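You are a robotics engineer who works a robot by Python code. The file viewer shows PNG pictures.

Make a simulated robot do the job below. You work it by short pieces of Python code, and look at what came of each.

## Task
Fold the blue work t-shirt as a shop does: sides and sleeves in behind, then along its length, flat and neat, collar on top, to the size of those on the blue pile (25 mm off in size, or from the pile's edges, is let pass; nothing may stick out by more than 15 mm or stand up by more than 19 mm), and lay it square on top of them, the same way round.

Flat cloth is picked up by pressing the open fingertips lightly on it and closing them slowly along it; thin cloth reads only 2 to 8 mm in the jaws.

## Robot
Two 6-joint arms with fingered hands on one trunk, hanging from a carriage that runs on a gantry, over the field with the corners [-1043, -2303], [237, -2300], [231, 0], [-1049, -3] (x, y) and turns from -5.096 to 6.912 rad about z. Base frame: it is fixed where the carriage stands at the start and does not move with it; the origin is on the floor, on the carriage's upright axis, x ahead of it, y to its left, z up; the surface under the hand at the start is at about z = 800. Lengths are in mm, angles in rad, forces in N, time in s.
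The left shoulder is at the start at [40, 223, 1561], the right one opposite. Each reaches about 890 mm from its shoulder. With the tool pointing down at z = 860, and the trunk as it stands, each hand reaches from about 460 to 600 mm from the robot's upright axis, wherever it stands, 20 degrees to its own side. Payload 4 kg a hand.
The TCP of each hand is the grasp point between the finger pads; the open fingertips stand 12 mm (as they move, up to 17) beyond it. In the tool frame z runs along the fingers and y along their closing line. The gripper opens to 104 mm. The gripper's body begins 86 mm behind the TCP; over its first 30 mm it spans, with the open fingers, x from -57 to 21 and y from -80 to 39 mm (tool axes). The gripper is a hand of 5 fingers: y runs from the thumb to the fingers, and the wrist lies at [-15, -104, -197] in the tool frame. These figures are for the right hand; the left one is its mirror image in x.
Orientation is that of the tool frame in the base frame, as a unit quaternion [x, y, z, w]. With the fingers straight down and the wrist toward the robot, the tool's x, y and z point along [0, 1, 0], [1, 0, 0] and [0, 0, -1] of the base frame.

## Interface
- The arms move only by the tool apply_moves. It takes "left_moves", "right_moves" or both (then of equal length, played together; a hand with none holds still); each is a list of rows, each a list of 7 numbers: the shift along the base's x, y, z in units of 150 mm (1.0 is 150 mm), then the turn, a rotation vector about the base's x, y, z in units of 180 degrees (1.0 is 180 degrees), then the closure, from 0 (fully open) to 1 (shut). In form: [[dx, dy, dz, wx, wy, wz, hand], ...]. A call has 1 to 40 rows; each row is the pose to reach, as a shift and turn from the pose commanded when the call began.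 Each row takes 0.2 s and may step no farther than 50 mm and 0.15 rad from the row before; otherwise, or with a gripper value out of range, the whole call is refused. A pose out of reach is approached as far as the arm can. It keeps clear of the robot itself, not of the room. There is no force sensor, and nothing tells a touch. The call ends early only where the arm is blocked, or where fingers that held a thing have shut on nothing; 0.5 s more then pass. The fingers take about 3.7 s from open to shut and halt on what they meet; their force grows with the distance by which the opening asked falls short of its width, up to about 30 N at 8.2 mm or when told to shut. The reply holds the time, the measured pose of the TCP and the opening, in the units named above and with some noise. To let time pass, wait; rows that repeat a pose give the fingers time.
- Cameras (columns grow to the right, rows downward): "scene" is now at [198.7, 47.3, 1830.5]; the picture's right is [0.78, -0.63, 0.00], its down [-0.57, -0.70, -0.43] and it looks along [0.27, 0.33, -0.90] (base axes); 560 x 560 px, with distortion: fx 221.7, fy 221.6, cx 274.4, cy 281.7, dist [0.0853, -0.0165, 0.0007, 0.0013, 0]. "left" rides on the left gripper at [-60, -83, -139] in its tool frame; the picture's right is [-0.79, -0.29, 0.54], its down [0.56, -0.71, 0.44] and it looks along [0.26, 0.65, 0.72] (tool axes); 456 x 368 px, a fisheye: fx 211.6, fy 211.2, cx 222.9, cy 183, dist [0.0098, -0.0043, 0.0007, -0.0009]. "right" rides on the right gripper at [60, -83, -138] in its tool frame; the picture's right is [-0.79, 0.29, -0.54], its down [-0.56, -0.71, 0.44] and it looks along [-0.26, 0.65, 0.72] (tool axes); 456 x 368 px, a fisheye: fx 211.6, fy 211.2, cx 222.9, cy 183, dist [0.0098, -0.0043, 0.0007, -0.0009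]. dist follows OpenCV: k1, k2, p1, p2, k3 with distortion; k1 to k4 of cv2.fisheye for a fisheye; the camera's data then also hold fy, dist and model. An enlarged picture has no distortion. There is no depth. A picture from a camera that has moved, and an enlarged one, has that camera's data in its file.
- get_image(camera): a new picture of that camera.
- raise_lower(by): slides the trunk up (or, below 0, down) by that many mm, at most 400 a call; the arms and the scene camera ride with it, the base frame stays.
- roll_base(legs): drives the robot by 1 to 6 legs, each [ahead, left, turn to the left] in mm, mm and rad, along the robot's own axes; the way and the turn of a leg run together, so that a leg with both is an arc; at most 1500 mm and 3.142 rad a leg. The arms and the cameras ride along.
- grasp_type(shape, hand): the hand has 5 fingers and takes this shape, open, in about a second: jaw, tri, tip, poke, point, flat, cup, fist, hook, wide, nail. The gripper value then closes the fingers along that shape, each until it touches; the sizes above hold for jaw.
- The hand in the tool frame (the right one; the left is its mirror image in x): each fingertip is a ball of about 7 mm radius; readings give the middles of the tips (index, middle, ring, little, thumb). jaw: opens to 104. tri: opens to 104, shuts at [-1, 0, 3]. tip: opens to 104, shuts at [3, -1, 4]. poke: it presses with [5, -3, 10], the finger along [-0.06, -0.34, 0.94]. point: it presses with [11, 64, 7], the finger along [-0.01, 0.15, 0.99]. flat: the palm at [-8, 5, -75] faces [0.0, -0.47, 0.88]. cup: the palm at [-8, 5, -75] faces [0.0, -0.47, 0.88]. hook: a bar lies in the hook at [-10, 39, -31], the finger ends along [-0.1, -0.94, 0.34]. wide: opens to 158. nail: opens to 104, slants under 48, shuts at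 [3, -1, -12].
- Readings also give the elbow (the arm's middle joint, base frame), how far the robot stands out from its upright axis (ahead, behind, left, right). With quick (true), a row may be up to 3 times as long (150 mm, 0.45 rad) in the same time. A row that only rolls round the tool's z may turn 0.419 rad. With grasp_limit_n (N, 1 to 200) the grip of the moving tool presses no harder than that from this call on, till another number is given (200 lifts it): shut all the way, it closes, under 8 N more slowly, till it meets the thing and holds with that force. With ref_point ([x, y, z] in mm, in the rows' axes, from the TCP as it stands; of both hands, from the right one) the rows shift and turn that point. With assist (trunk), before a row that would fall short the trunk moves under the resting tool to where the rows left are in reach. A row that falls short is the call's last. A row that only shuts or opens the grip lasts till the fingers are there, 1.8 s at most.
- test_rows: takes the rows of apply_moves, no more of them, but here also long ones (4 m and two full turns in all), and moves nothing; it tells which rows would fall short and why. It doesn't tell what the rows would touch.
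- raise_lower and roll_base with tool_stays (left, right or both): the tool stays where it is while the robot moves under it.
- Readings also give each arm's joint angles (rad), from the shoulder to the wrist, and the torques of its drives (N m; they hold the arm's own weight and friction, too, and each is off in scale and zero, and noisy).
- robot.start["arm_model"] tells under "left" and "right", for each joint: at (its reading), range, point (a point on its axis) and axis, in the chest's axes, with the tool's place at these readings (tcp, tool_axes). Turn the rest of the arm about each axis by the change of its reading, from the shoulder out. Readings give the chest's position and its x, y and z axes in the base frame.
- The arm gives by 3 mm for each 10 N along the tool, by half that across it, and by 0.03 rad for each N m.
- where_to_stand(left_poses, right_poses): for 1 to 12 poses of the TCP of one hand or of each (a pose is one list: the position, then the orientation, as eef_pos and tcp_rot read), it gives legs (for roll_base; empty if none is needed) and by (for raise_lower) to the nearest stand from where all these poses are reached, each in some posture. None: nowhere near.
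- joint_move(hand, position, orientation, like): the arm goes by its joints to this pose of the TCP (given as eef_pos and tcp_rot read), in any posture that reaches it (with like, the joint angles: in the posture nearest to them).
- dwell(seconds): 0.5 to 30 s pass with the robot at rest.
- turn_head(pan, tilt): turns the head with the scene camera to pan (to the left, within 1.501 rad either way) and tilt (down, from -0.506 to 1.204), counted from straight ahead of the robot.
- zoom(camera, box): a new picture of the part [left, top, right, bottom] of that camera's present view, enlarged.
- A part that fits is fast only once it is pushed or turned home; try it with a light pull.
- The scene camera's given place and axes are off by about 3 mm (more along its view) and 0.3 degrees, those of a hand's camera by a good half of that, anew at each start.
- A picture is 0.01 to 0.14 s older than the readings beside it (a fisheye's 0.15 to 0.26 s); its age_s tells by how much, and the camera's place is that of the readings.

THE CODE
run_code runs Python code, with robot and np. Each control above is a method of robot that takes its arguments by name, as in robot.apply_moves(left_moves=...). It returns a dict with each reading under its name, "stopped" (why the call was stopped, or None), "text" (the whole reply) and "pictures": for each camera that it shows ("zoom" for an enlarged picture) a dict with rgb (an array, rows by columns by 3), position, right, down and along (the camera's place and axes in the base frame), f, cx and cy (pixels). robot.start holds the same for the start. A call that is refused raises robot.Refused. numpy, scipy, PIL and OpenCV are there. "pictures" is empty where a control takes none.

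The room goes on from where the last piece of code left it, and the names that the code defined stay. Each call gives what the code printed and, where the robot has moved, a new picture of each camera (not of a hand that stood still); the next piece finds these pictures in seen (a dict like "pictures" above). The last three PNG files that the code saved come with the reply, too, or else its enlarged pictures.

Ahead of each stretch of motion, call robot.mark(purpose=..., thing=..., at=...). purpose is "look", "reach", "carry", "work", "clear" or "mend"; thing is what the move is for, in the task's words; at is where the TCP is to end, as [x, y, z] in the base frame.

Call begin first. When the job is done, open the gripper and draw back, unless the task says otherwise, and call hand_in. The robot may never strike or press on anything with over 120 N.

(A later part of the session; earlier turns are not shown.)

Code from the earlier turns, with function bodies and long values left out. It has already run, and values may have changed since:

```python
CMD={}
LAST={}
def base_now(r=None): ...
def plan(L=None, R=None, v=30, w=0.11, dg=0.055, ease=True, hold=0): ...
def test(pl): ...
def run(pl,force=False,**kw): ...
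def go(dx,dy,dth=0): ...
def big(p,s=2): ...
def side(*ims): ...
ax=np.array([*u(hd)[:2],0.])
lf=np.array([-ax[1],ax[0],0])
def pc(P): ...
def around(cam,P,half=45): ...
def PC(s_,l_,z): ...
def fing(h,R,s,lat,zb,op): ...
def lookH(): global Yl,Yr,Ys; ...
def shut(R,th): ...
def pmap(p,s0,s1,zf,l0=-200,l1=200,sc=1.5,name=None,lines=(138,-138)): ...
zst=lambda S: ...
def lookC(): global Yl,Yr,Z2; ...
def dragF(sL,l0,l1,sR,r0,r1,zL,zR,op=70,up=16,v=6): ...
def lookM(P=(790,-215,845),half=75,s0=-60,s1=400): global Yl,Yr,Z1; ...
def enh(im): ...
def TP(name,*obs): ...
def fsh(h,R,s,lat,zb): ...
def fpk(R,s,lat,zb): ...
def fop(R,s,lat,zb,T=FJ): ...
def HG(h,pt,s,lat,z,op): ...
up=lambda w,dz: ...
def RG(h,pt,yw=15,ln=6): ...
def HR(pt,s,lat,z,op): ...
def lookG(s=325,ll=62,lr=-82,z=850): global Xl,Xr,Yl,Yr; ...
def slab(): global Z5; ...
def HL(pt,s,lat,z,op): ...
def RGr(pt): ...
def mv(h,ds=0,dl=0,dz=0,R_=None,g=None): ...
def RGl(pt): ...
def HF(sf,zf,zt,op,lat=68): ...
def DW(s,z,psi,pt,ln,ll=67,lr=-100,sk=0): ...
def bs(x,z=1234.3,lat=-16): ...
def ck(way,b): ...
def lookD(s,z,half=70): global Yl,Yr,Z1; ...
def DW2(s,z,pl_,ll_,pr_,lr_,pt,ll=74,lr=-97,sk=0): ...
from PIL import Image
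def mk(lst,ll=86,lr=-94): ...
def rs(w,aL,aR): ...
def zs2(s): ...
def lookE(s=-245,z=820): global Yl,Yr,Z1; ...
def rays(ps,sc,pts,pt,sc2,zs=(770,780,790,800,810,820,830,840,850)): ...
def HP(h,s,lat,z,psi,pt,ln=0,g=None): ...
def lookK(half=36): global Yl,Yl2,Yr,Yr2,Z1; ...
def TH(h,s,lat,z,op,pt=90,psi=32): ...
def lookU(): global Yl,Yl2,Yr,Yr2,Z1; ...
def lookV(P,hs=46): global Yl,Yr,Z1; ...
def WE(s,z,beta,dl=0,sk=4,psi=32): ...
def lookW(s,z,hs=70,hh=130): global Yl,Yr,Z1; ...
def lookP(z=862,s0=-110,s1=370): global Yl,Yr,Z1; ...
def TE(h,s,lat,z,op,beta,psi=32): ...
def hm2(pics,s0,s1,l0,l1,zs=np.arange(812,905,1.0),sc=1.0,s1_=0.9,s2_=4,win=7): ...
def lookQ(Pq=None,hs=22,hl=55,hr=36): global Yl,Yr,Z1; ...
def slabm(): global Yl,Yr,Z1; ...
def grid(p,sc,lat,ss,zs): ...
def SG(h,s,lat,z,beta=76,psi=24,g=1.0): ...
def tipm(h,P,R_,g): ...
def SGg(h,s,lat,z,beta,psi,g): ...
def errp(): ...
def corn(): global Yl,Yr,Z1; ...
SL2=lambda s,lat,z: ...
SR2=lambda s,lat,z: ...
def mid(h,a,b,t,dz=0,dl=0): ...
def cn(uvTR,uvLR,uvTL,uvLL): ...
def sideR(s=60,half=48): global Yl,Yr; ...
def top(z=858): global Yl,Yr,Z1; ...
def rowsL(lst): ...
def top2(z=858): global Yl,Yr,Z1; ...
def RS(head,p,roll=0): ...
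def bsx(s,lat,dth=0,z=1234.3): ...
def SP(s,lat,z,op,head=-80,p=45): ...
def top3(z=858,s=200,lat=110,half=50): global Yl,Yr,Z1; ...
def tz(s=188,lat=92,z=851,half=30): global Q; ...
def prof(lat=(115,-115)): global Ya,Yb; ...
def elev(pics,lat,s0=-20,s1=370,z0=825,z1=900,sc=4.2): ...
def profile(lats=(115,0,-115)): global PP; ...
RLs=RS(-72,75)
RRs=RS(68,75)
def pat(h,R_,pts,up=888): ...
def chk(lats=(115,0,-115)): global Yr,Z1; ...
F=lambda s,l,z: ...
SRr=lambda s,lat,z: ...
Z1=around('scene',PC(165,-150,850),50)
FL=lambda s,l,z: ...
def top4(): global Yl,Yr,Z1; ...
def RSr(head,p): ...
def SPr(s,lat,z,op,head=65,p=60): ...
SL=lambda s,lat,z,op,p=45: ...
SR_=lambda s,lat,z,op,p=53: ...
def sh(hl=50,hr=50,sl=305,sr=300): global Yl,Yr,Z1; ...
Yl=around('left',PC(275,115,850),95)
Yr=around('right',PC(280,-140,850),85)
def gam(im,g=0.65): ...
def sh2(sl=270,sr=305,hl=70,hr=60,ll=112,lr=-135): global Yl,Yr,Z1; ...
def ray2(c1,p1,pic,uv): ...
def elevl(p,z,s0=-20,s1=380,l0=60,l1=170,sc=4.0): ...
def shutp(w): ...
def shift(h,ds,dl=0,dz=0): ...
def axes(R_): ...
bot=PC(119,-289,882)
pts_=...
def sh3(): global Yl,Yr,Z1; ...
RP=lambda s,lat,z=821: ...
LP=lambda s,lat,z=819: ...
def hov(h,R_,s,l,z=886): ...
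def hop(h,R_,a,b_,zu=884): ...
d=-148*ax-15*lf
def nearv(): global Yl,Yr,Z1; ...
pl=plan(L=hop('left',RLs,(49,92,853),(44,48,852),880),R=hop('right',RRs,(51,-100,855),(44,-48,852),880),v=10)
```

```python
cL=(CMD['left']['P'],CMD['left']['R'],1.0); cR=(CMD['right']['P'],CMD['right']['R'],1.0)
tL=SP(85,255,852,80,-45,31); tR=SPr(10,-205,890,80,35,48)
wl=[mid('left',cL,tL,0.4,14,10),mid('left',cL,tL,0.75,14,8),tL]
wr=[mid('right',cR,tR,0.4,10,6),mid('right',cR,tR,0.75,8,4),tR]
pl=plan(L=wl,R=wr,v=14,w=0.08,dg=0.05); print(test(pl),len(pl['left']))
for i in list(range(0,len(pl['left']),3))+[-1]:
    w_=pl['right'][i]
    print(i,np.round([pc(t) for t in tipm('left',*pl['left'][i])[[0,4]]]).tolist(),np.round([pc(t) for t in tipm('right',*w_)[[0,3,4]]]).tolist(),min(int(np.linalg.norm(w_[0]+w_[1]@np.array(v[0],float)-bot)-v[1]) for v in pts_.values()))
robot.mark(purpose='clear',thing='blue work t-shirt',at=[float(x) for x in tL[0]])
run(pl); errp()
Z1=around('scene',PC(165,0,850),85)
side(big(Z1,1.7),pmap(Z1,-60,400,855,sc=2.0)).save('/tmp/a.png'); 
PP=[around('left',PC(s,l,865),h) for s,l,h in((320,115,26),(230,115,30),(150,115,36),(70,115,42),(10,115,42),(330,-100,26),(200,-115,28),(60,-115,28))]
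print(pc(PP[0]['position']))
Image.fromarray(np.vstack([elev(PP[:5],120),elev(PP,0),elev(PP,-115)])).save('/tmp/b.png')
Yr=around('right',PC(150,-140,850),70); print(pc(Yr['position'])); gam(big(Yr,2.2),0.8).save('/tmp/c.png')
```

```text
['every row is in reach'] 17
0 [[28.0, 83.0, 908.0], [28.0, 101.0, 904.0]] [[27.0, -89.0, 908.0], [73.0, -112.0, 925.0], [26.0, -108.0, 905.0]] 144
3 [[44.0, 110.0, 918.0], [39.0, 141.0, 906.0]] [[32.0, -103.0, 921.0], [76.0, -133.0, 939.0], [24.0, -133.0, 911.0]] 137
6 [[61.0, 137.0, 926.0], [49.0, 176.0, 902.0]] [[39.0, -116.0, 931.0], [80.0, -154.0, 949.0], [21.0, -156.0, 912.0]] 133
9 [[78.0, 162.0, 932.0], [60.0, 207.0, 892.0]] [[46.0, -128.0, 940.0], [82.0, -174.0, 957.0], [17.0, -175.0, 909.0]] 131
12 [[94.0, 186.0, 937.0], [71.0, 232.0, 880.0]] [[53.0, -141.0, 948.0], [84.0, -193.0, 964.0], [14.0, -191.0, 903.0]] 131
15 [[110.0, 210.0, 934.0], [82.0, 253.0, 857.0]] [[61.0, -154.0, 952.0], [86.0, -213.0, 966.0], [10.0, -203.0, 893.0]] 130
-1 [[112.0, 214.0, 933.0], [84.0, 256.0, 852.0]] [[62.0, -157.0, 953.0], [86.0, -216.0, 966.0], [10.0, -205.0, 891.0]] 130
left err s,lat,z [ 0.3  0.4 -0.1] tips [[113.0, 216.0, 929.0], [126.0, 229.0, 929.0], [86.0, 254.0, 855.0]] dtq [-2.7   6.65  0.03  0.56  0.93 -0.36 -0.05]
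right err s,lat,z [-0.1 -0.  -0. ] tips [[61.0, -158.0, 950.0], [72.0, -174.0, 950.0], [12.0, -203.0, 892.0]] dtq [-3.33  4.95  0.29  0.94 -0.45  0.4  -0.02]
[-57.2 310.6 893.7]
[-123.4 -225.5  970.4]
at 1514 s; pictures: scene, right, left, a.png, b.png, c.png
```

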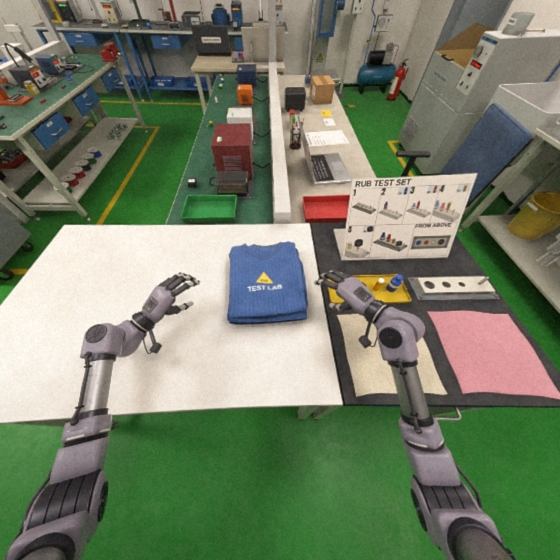

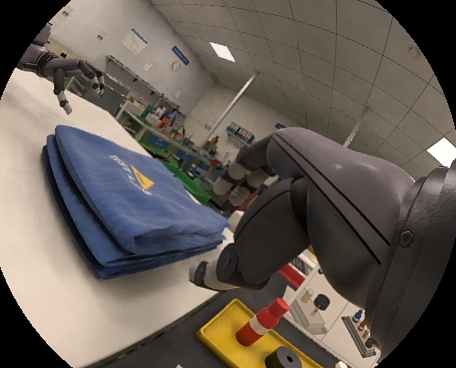

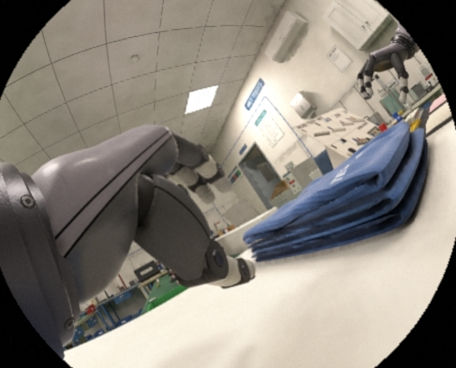

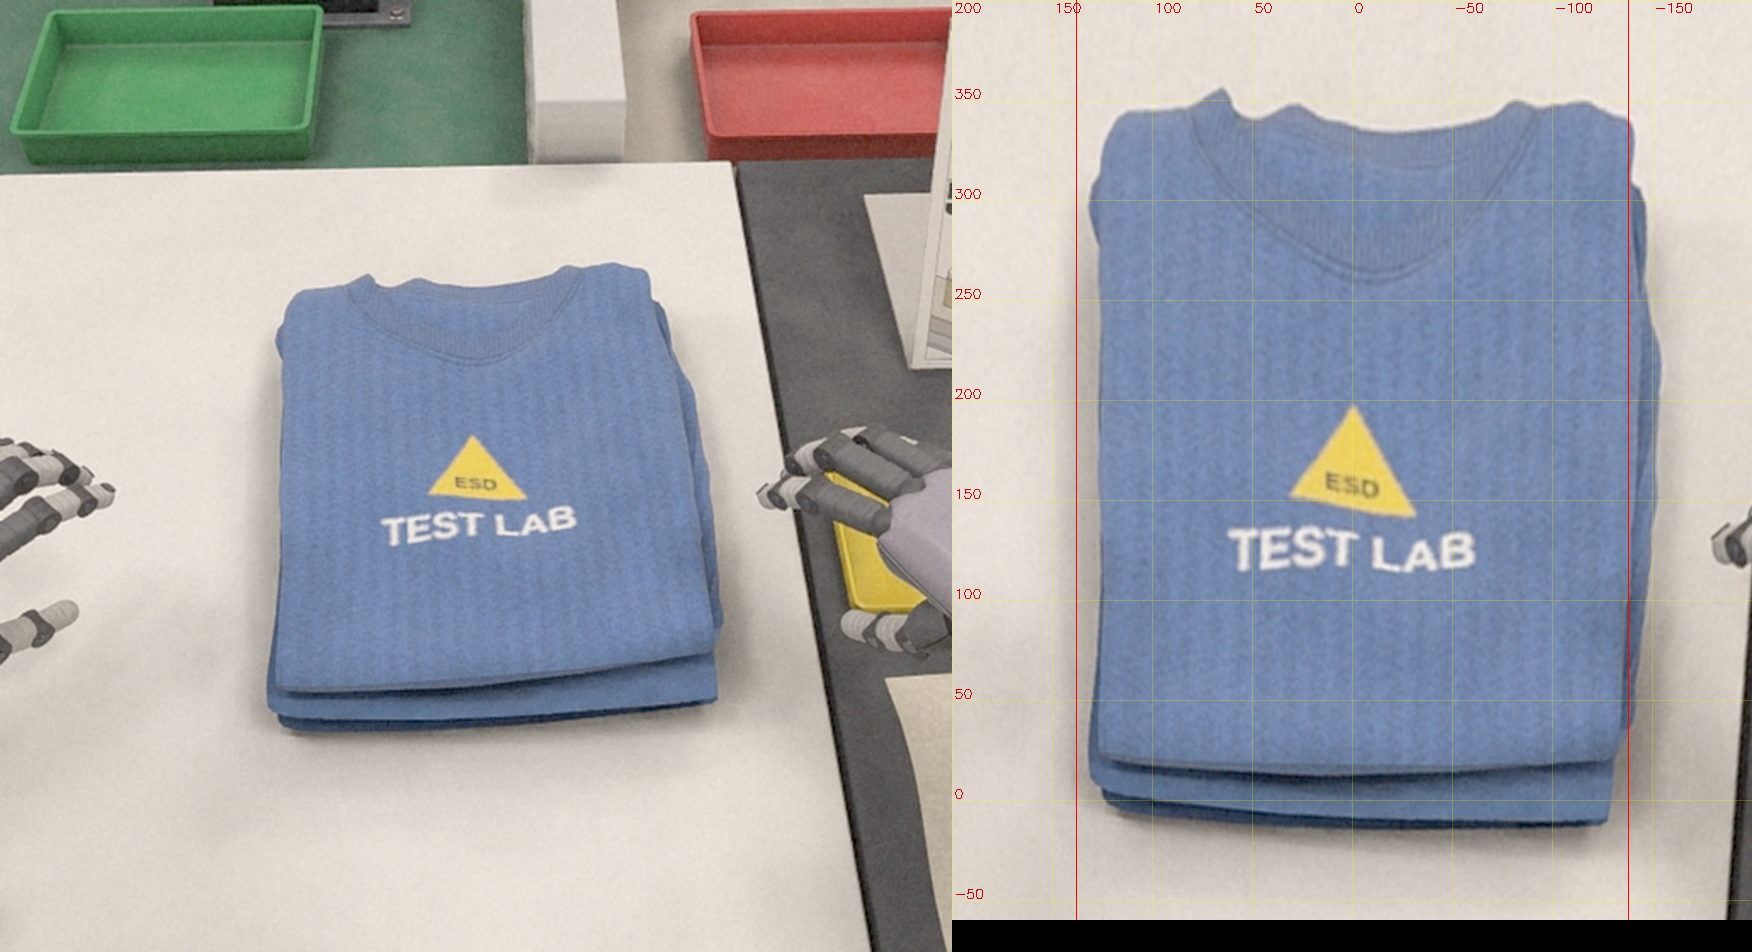

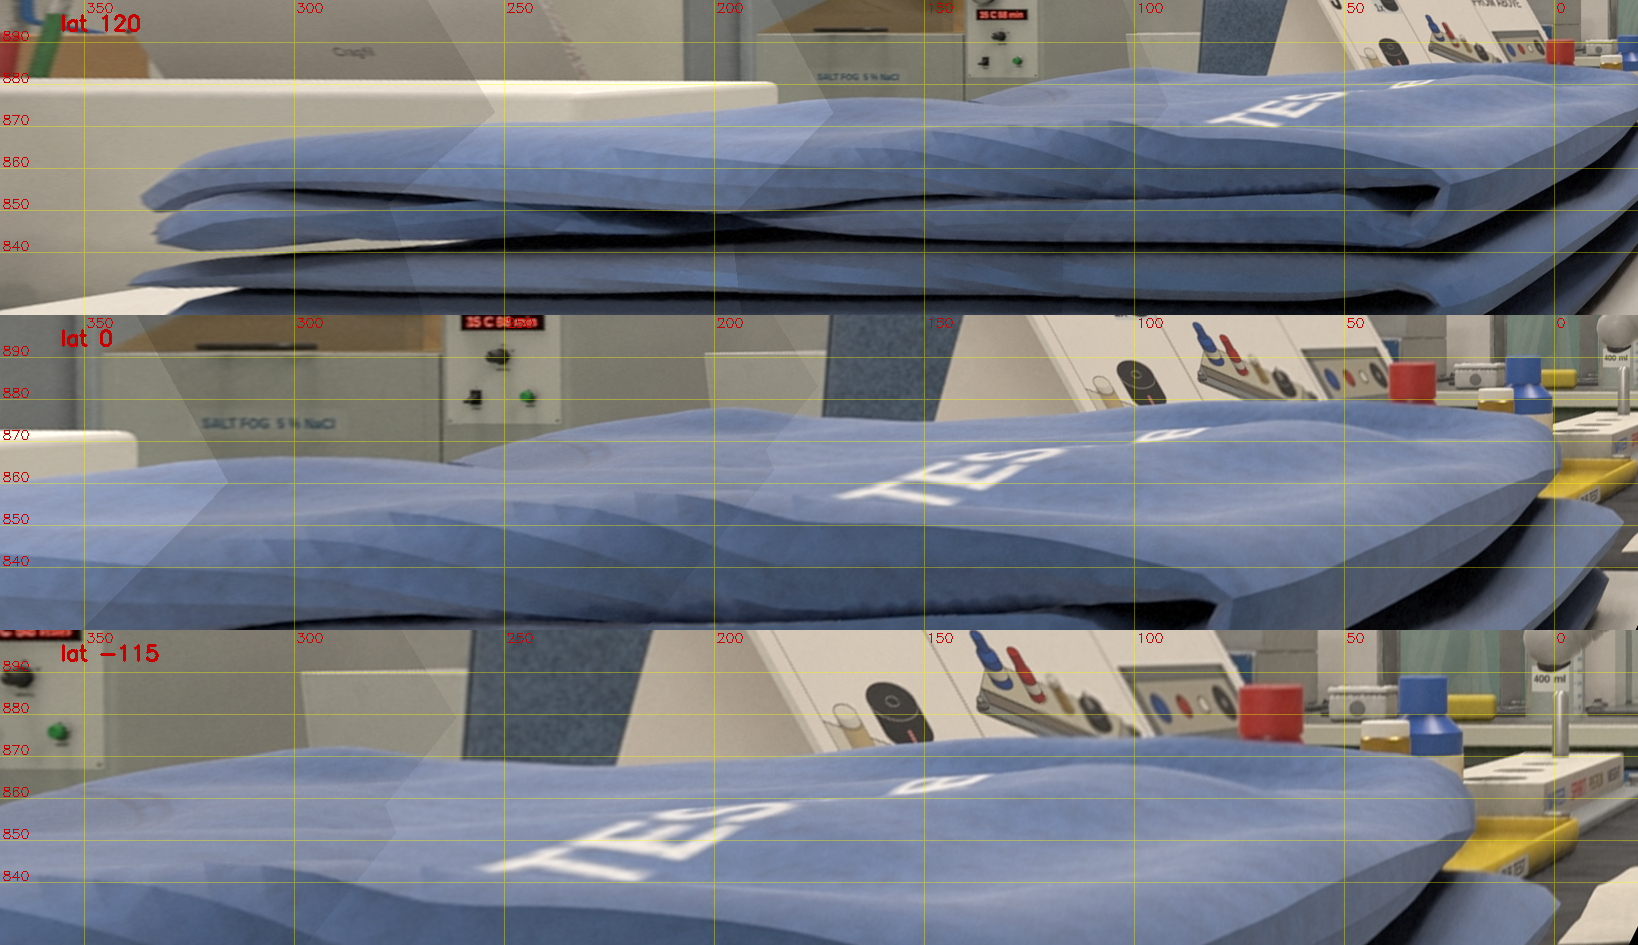

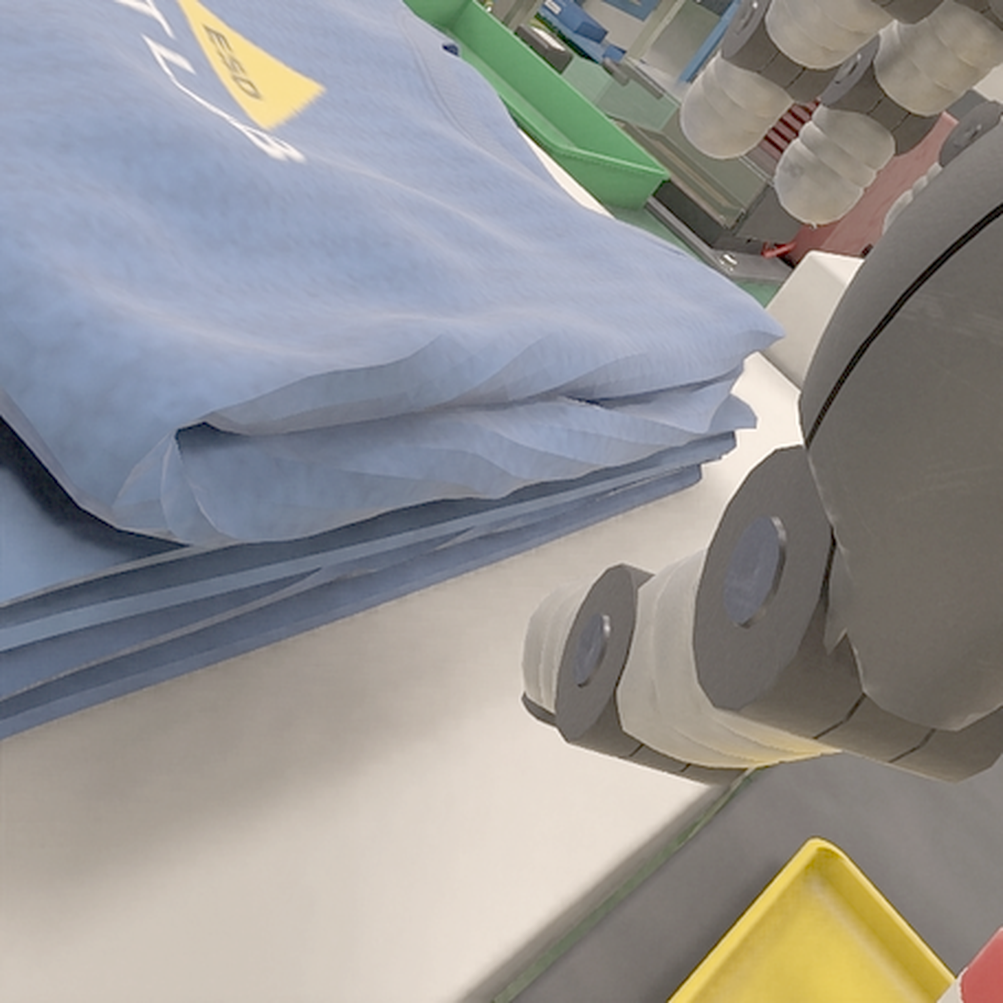

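```python
robot.mark(purpose='work',thing='blue work t-shirt (bring its right edges flush)',at=[float(x) for x in SPr(195,-172,858,60,62,50)[0]])
d=150*ax; go(d[0],d[1]); print(np.round(pc(np.r_[base_now()[:2],0])))
cR=(CMD['right']['P'],CMD['right']['R'],CMD['right']['g']); tR=SPr(195,-174,858,60,62,50)
pl=plan(R=[mid('right',cR,tR,0.55,6,0),tR],v=9,w=0.07); print(test(pl))
print([min(int(np.linalg.norm(w_[0]+w_[1]@np.array(v[0],float)-bot)-v[1]) for v in pts_.values()) for w_ in pl['right']])
run(pl); T0={h:np.array(LAST[h+'_joint torques']) for h in('left','right')}; errp()
def rv(s=200,half=75,zmap=855):
    global Z1,Yr
    Z1=around('scene',PC(165,0,850),100)
    side(big(Z1,1.7),pmap(Z1,-60,400,zmap,sc=2.0)).save('/tmp/a.png')
    Yr=around('right',PC(s,-145,853),half)
    gam(grid(Yr,2.4,-143,range(100,301,20),(840,850,860,870)),0.75).save('/tmp/b.png')
rv(); print(pc(Yr['position']))
```

```text
[-404.   18.    0.]
['every row is in reach']
[52, 52, 50, 44, 39, 35, 31, 28, 27]
left err s,lat,z [-0.7 -0.1 -0.7] tips [[263.0, 215.0, 933.0], [277.0, 228.0, 933.0], [234.0, 256.0, 852.0]] dtq [0. 0. 0. 0. 0. 0. 0.]
right err s,lat,z [-0.9 -0.1 -0. ] tips [[213.0, -119.0, 905.0], [230.0, -128.0, 906.0], [194.0, -173.0, 858.0]] dtq [0. 0. 0. 0. 0. 0. 0.]
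[  81.8 -256.4  936.5]
at 1518 s; pictures: scene, right, left, a.png, b.png
```

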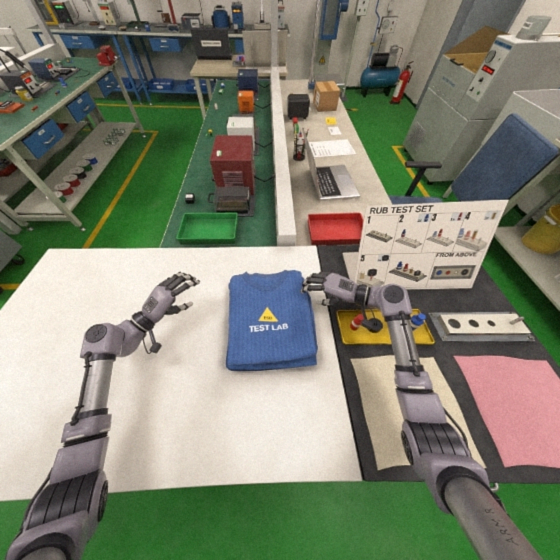

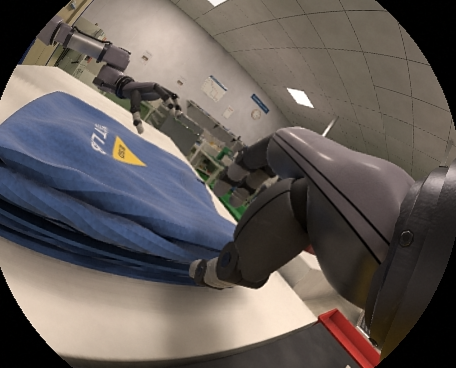

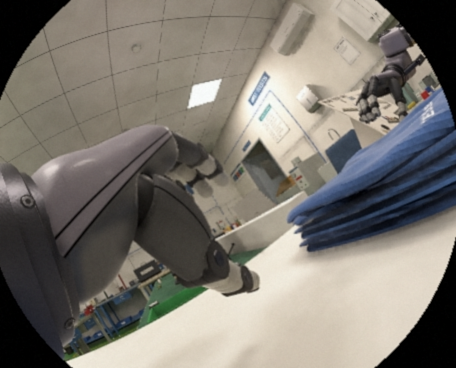

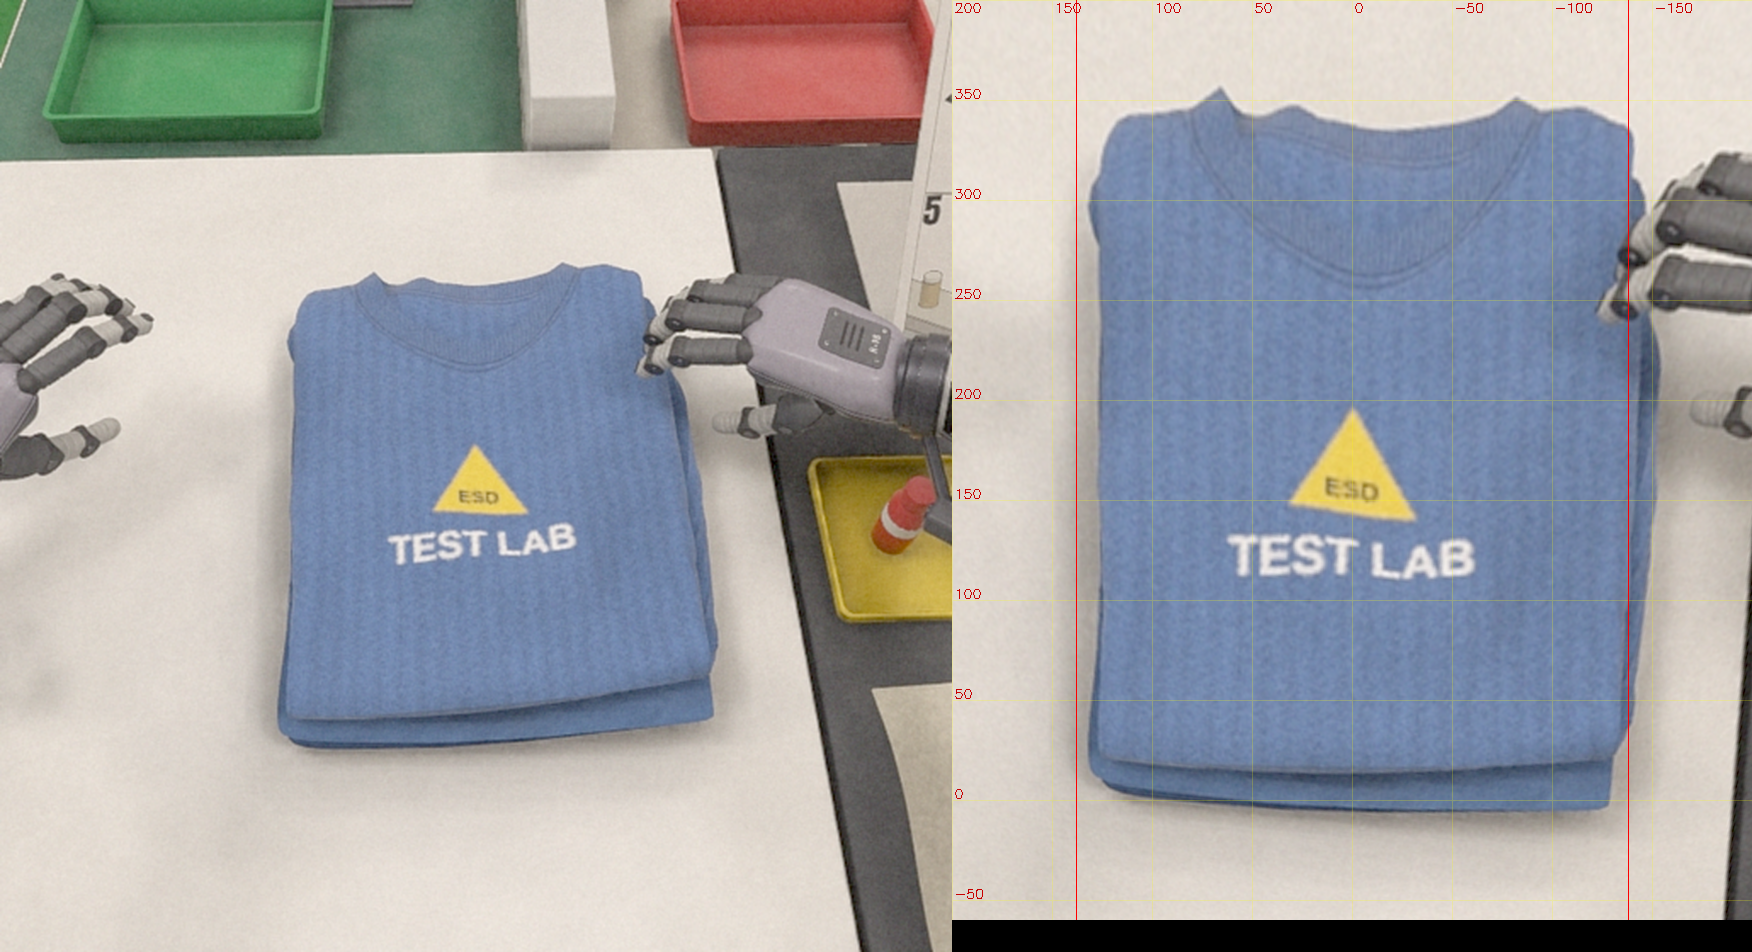

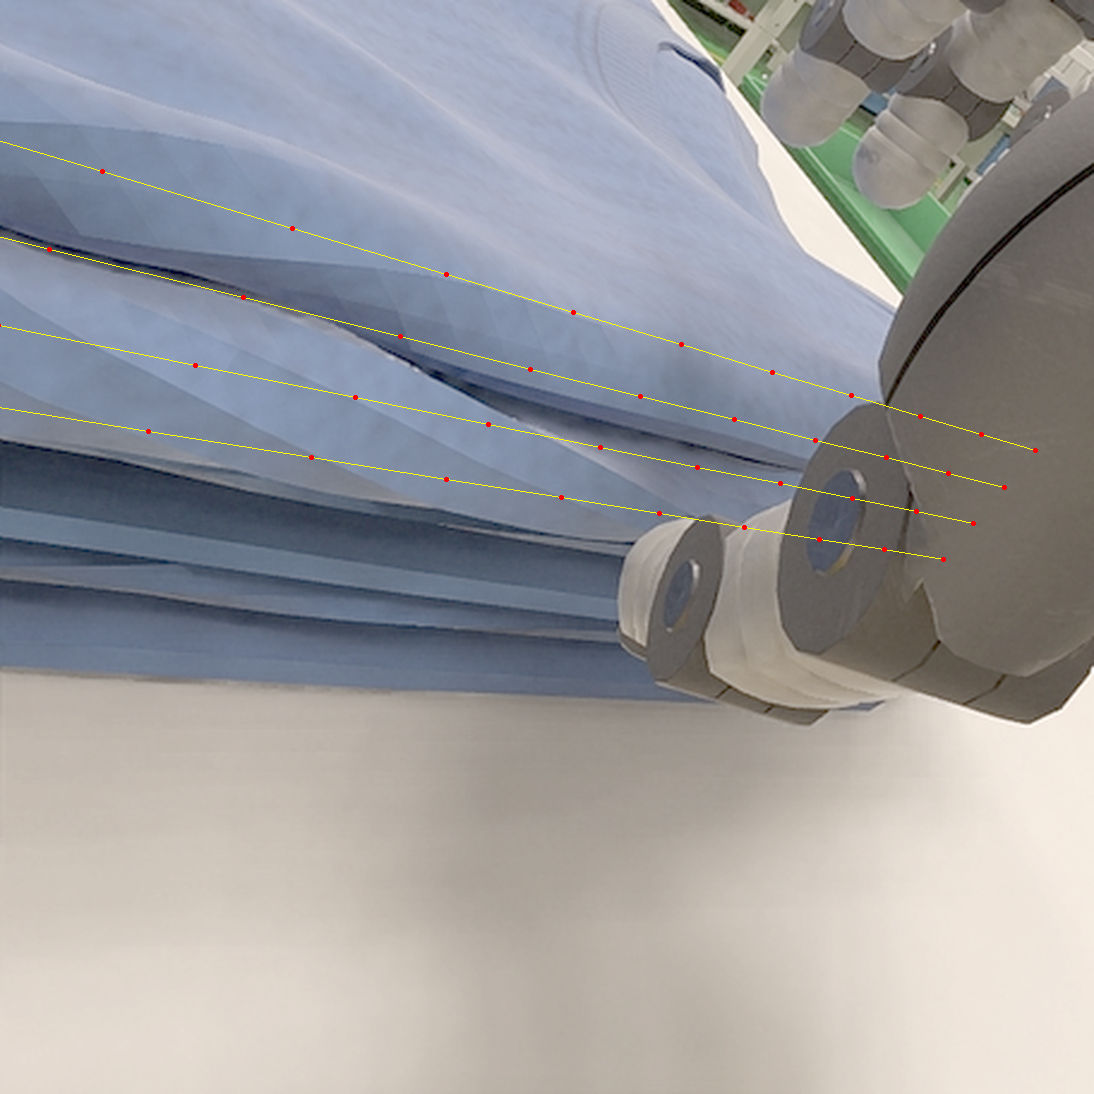

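```python
SQ=lambda s,lat,z,op=60: SPr(s,lat,z,op,62,50)
run(plan(R=[SQ(198,-166,850.5),SQ(203,-144,849.5)],v=4,hold=1)); errp(); rv(205,60)
```

```text
left err s,lat,z [-0.5 -0.1 -0.6] tips [[263.0, 215.0, 933.0], [278.0, 228.0, 933.0], [234.0, 256.0, 852.0]] dtq [-0.52 -0.16 -0.05  0.22 -0.04  0.04  0.01]
right err s,lat,z [-0.4  0.3 -0.4] tips [[222.0, -88.0, 896.0], [238.0, -97.0, 897.0], [202.0, -143.0, 849.0]] dtq [ 0.74 -1.4  -0.39 -0.23  0.01 -0.09 -0.09]
at 1520 s; pictures: scene, right, a.png, b.png
```

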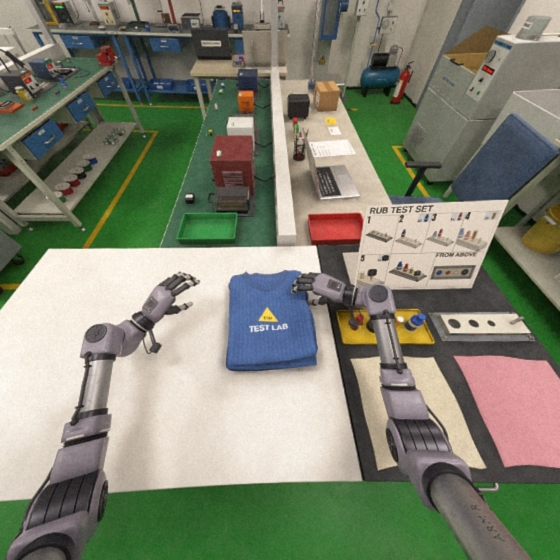

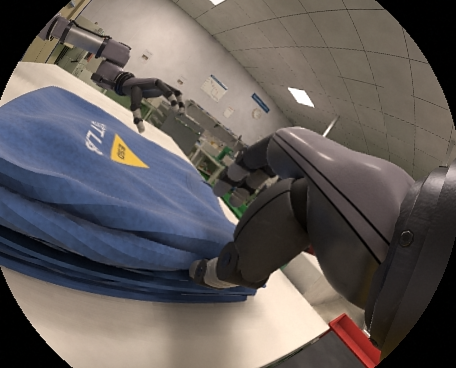

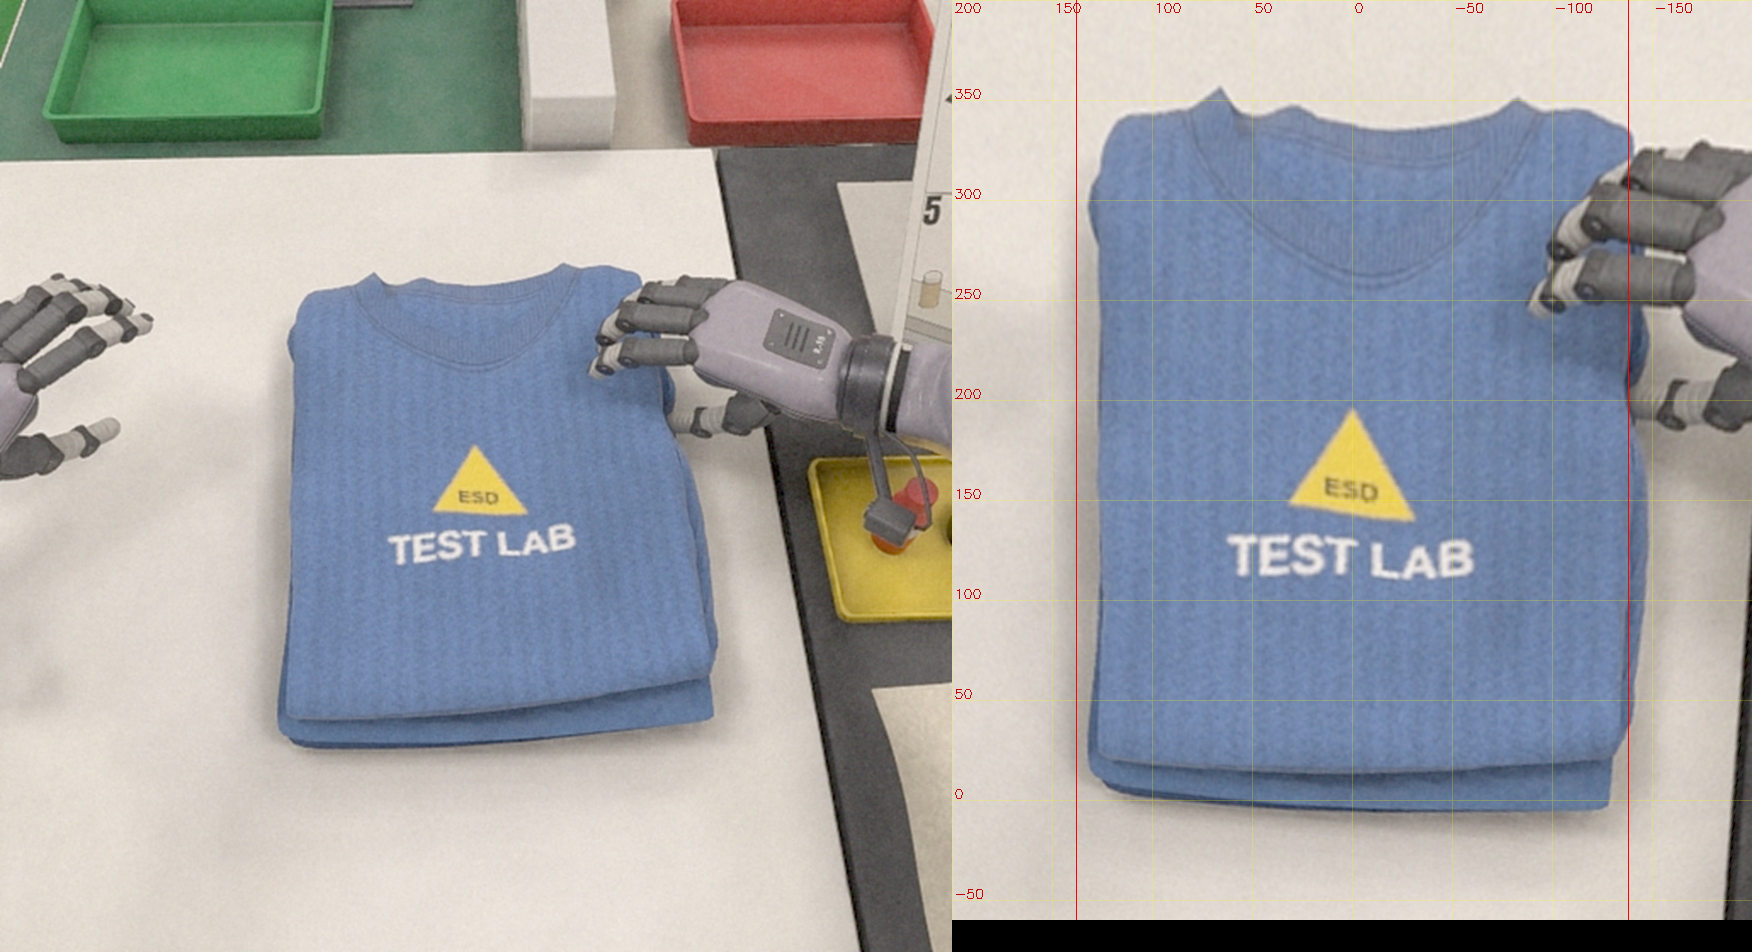

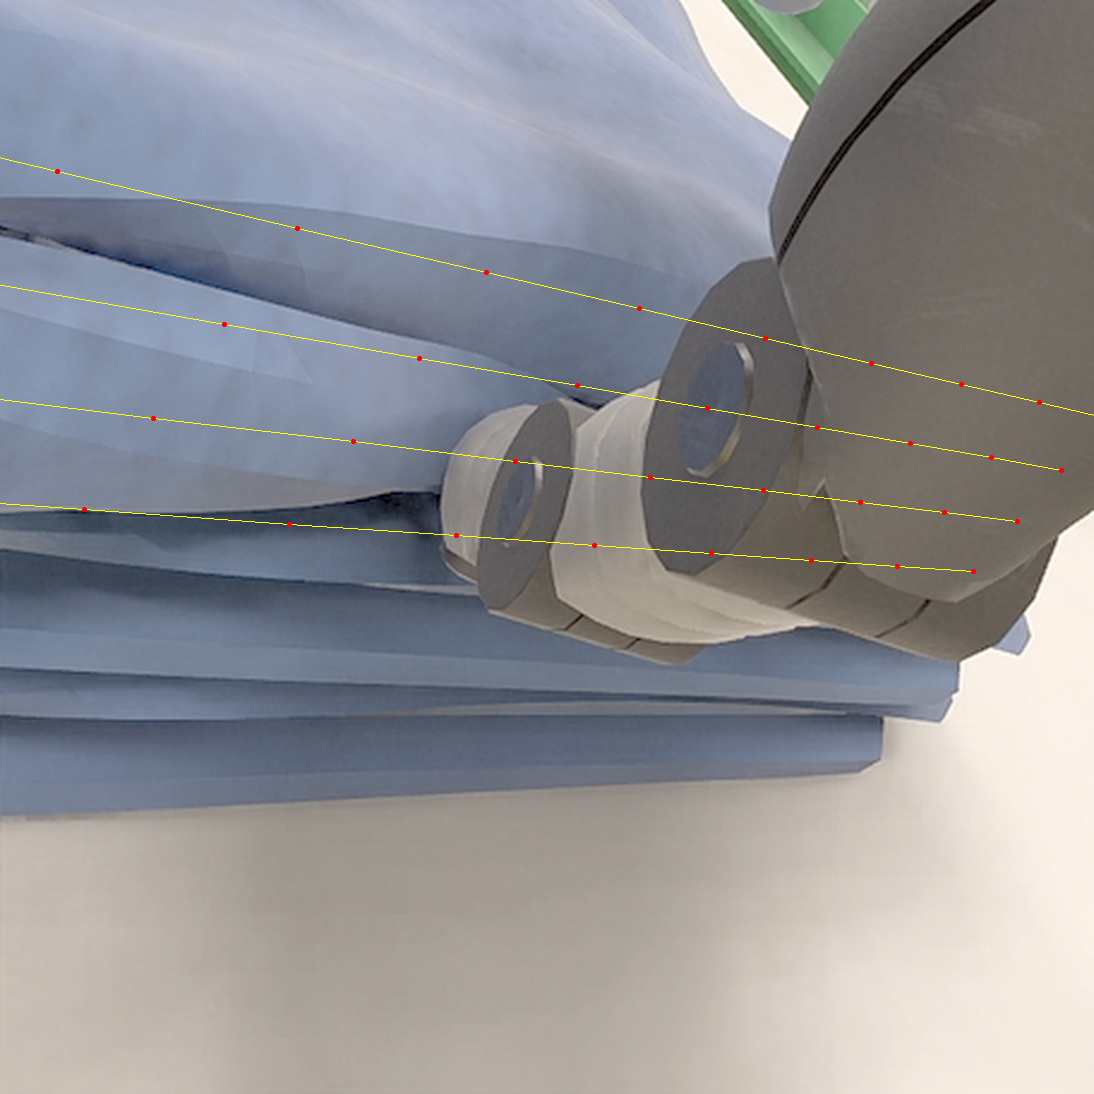

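```python
run(plan(R=[SQ(203,-163,851),SQ(205,-165,864),SQ(208,-156,866),SQ(208,-153,853)],v=5,hold=1)); errp(); rv(205,60)
```

```text
left err s,lat,z [-0.5 -0.1 -0.6] tips [[263.0, 215.0, 933.0], [278.0, 228.0, 933.0], [234.0, 256.0, 852.0]] dtq [-0.56 -0.27 -0.21  0.04  0.01  0.06 -0.03]
right err s,lat,z [ 0.1  0.2 -0.1] tips [[227.0, -97.0, 900.0], [244.0, -106.0, 900.0], [208.0, -152.0, 853.0]] dtq [ 1.23 -0.96 -0.17  0.69  0.08 -0.18  0.03]
at 1523 s; pictures: scene, right, a.png, b.png
```

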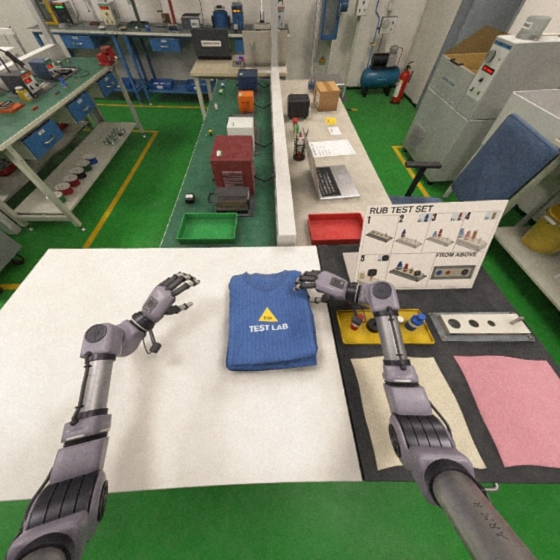

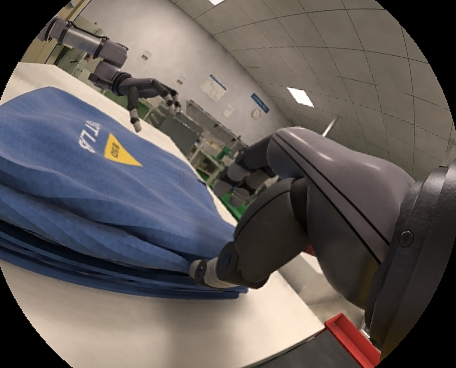

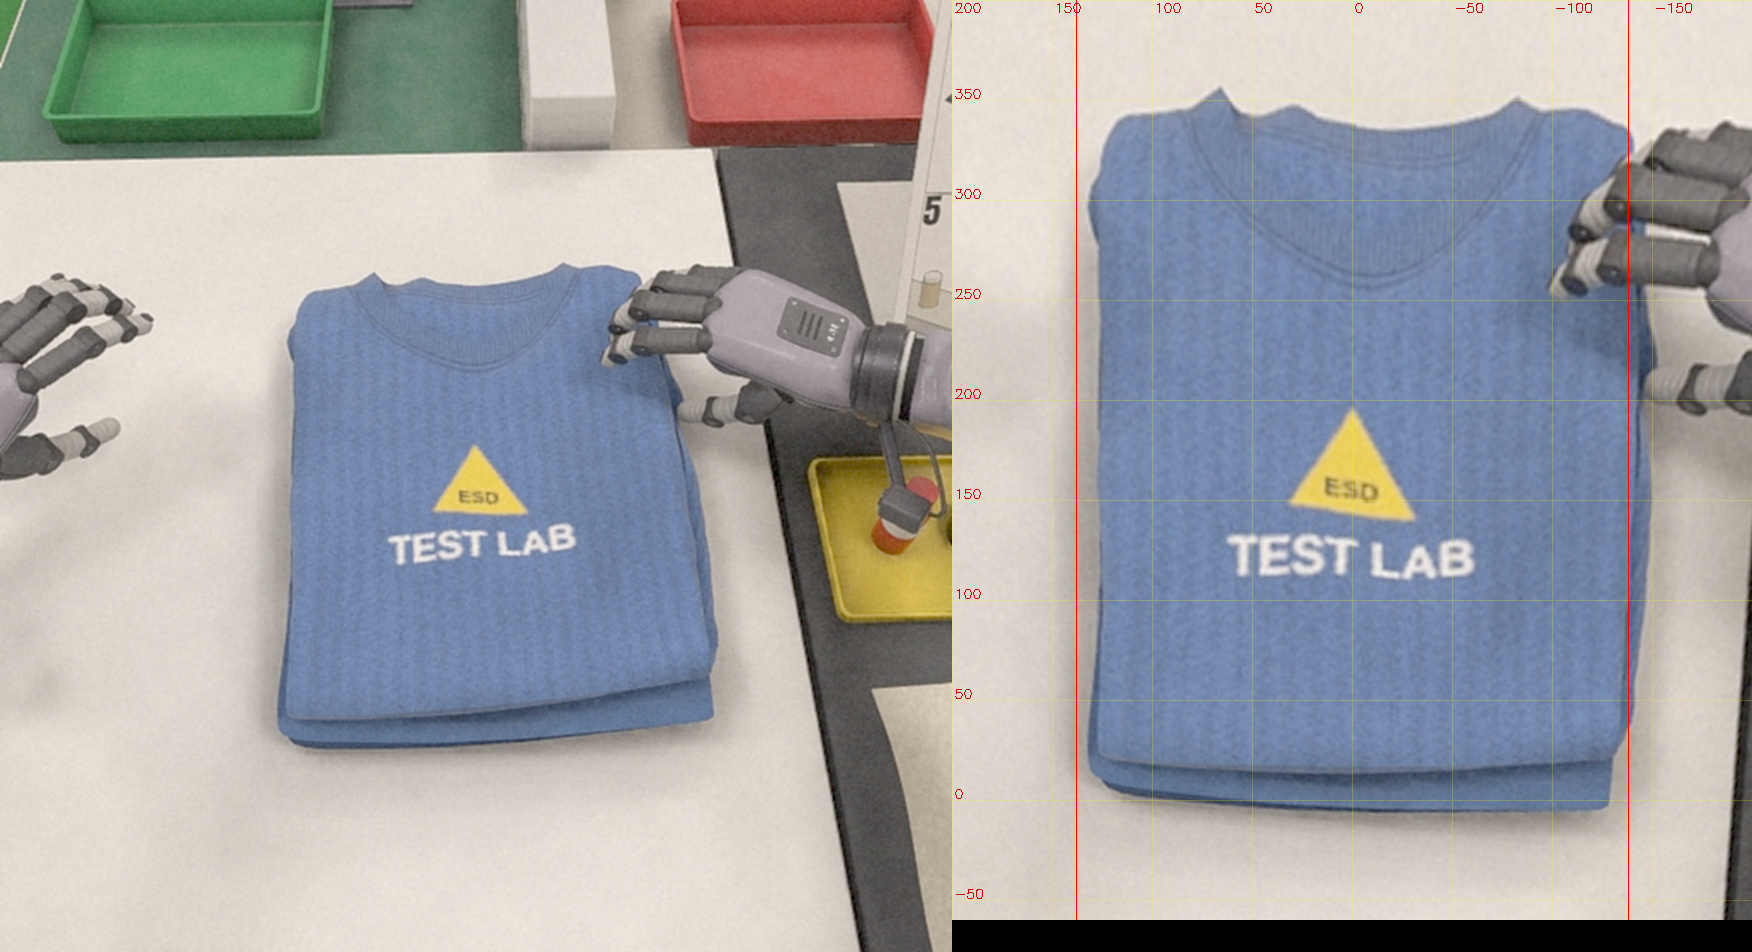

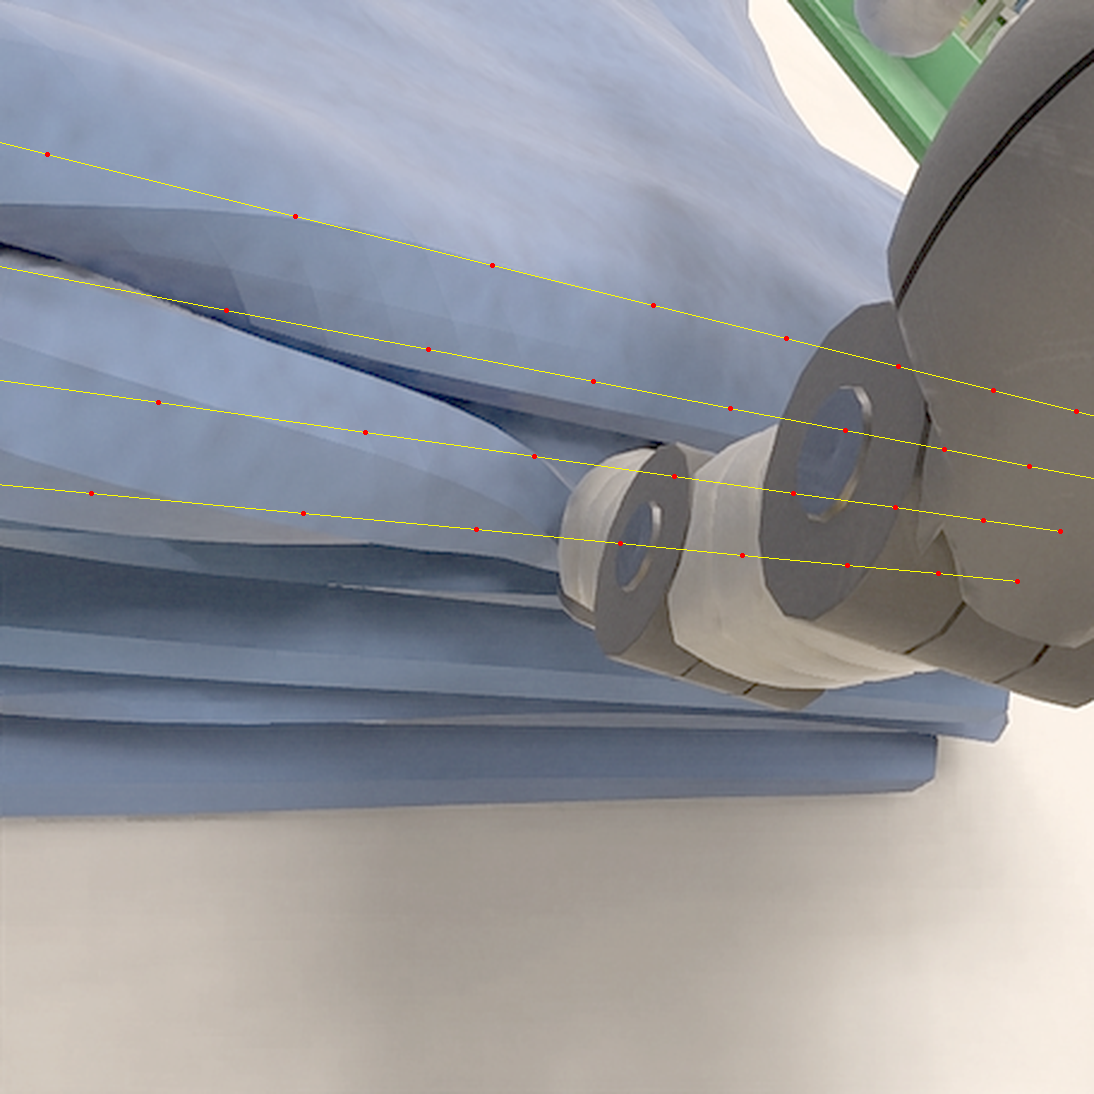

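```python
run(plan(R=[SQ(207,-156,858),SQ(200,-176,860)],v=5,hold=1))
def redge(ss=range(40,331,20)):
    global Qe
    Qe=around('scene',PC(180,-110,852),72)
    im=pmap(Qe,0,370,852,l0=-175,l1=-105,sc=4.0,lines=())
    im=im.rotate(-90,expand=True).resize((1480,560)); im.save('/tmp/c.png')
redge(); rv(205,75)
redge()
```

```text
at 1525 s; pictures: scene, right, a.png, b.png, c.png
```

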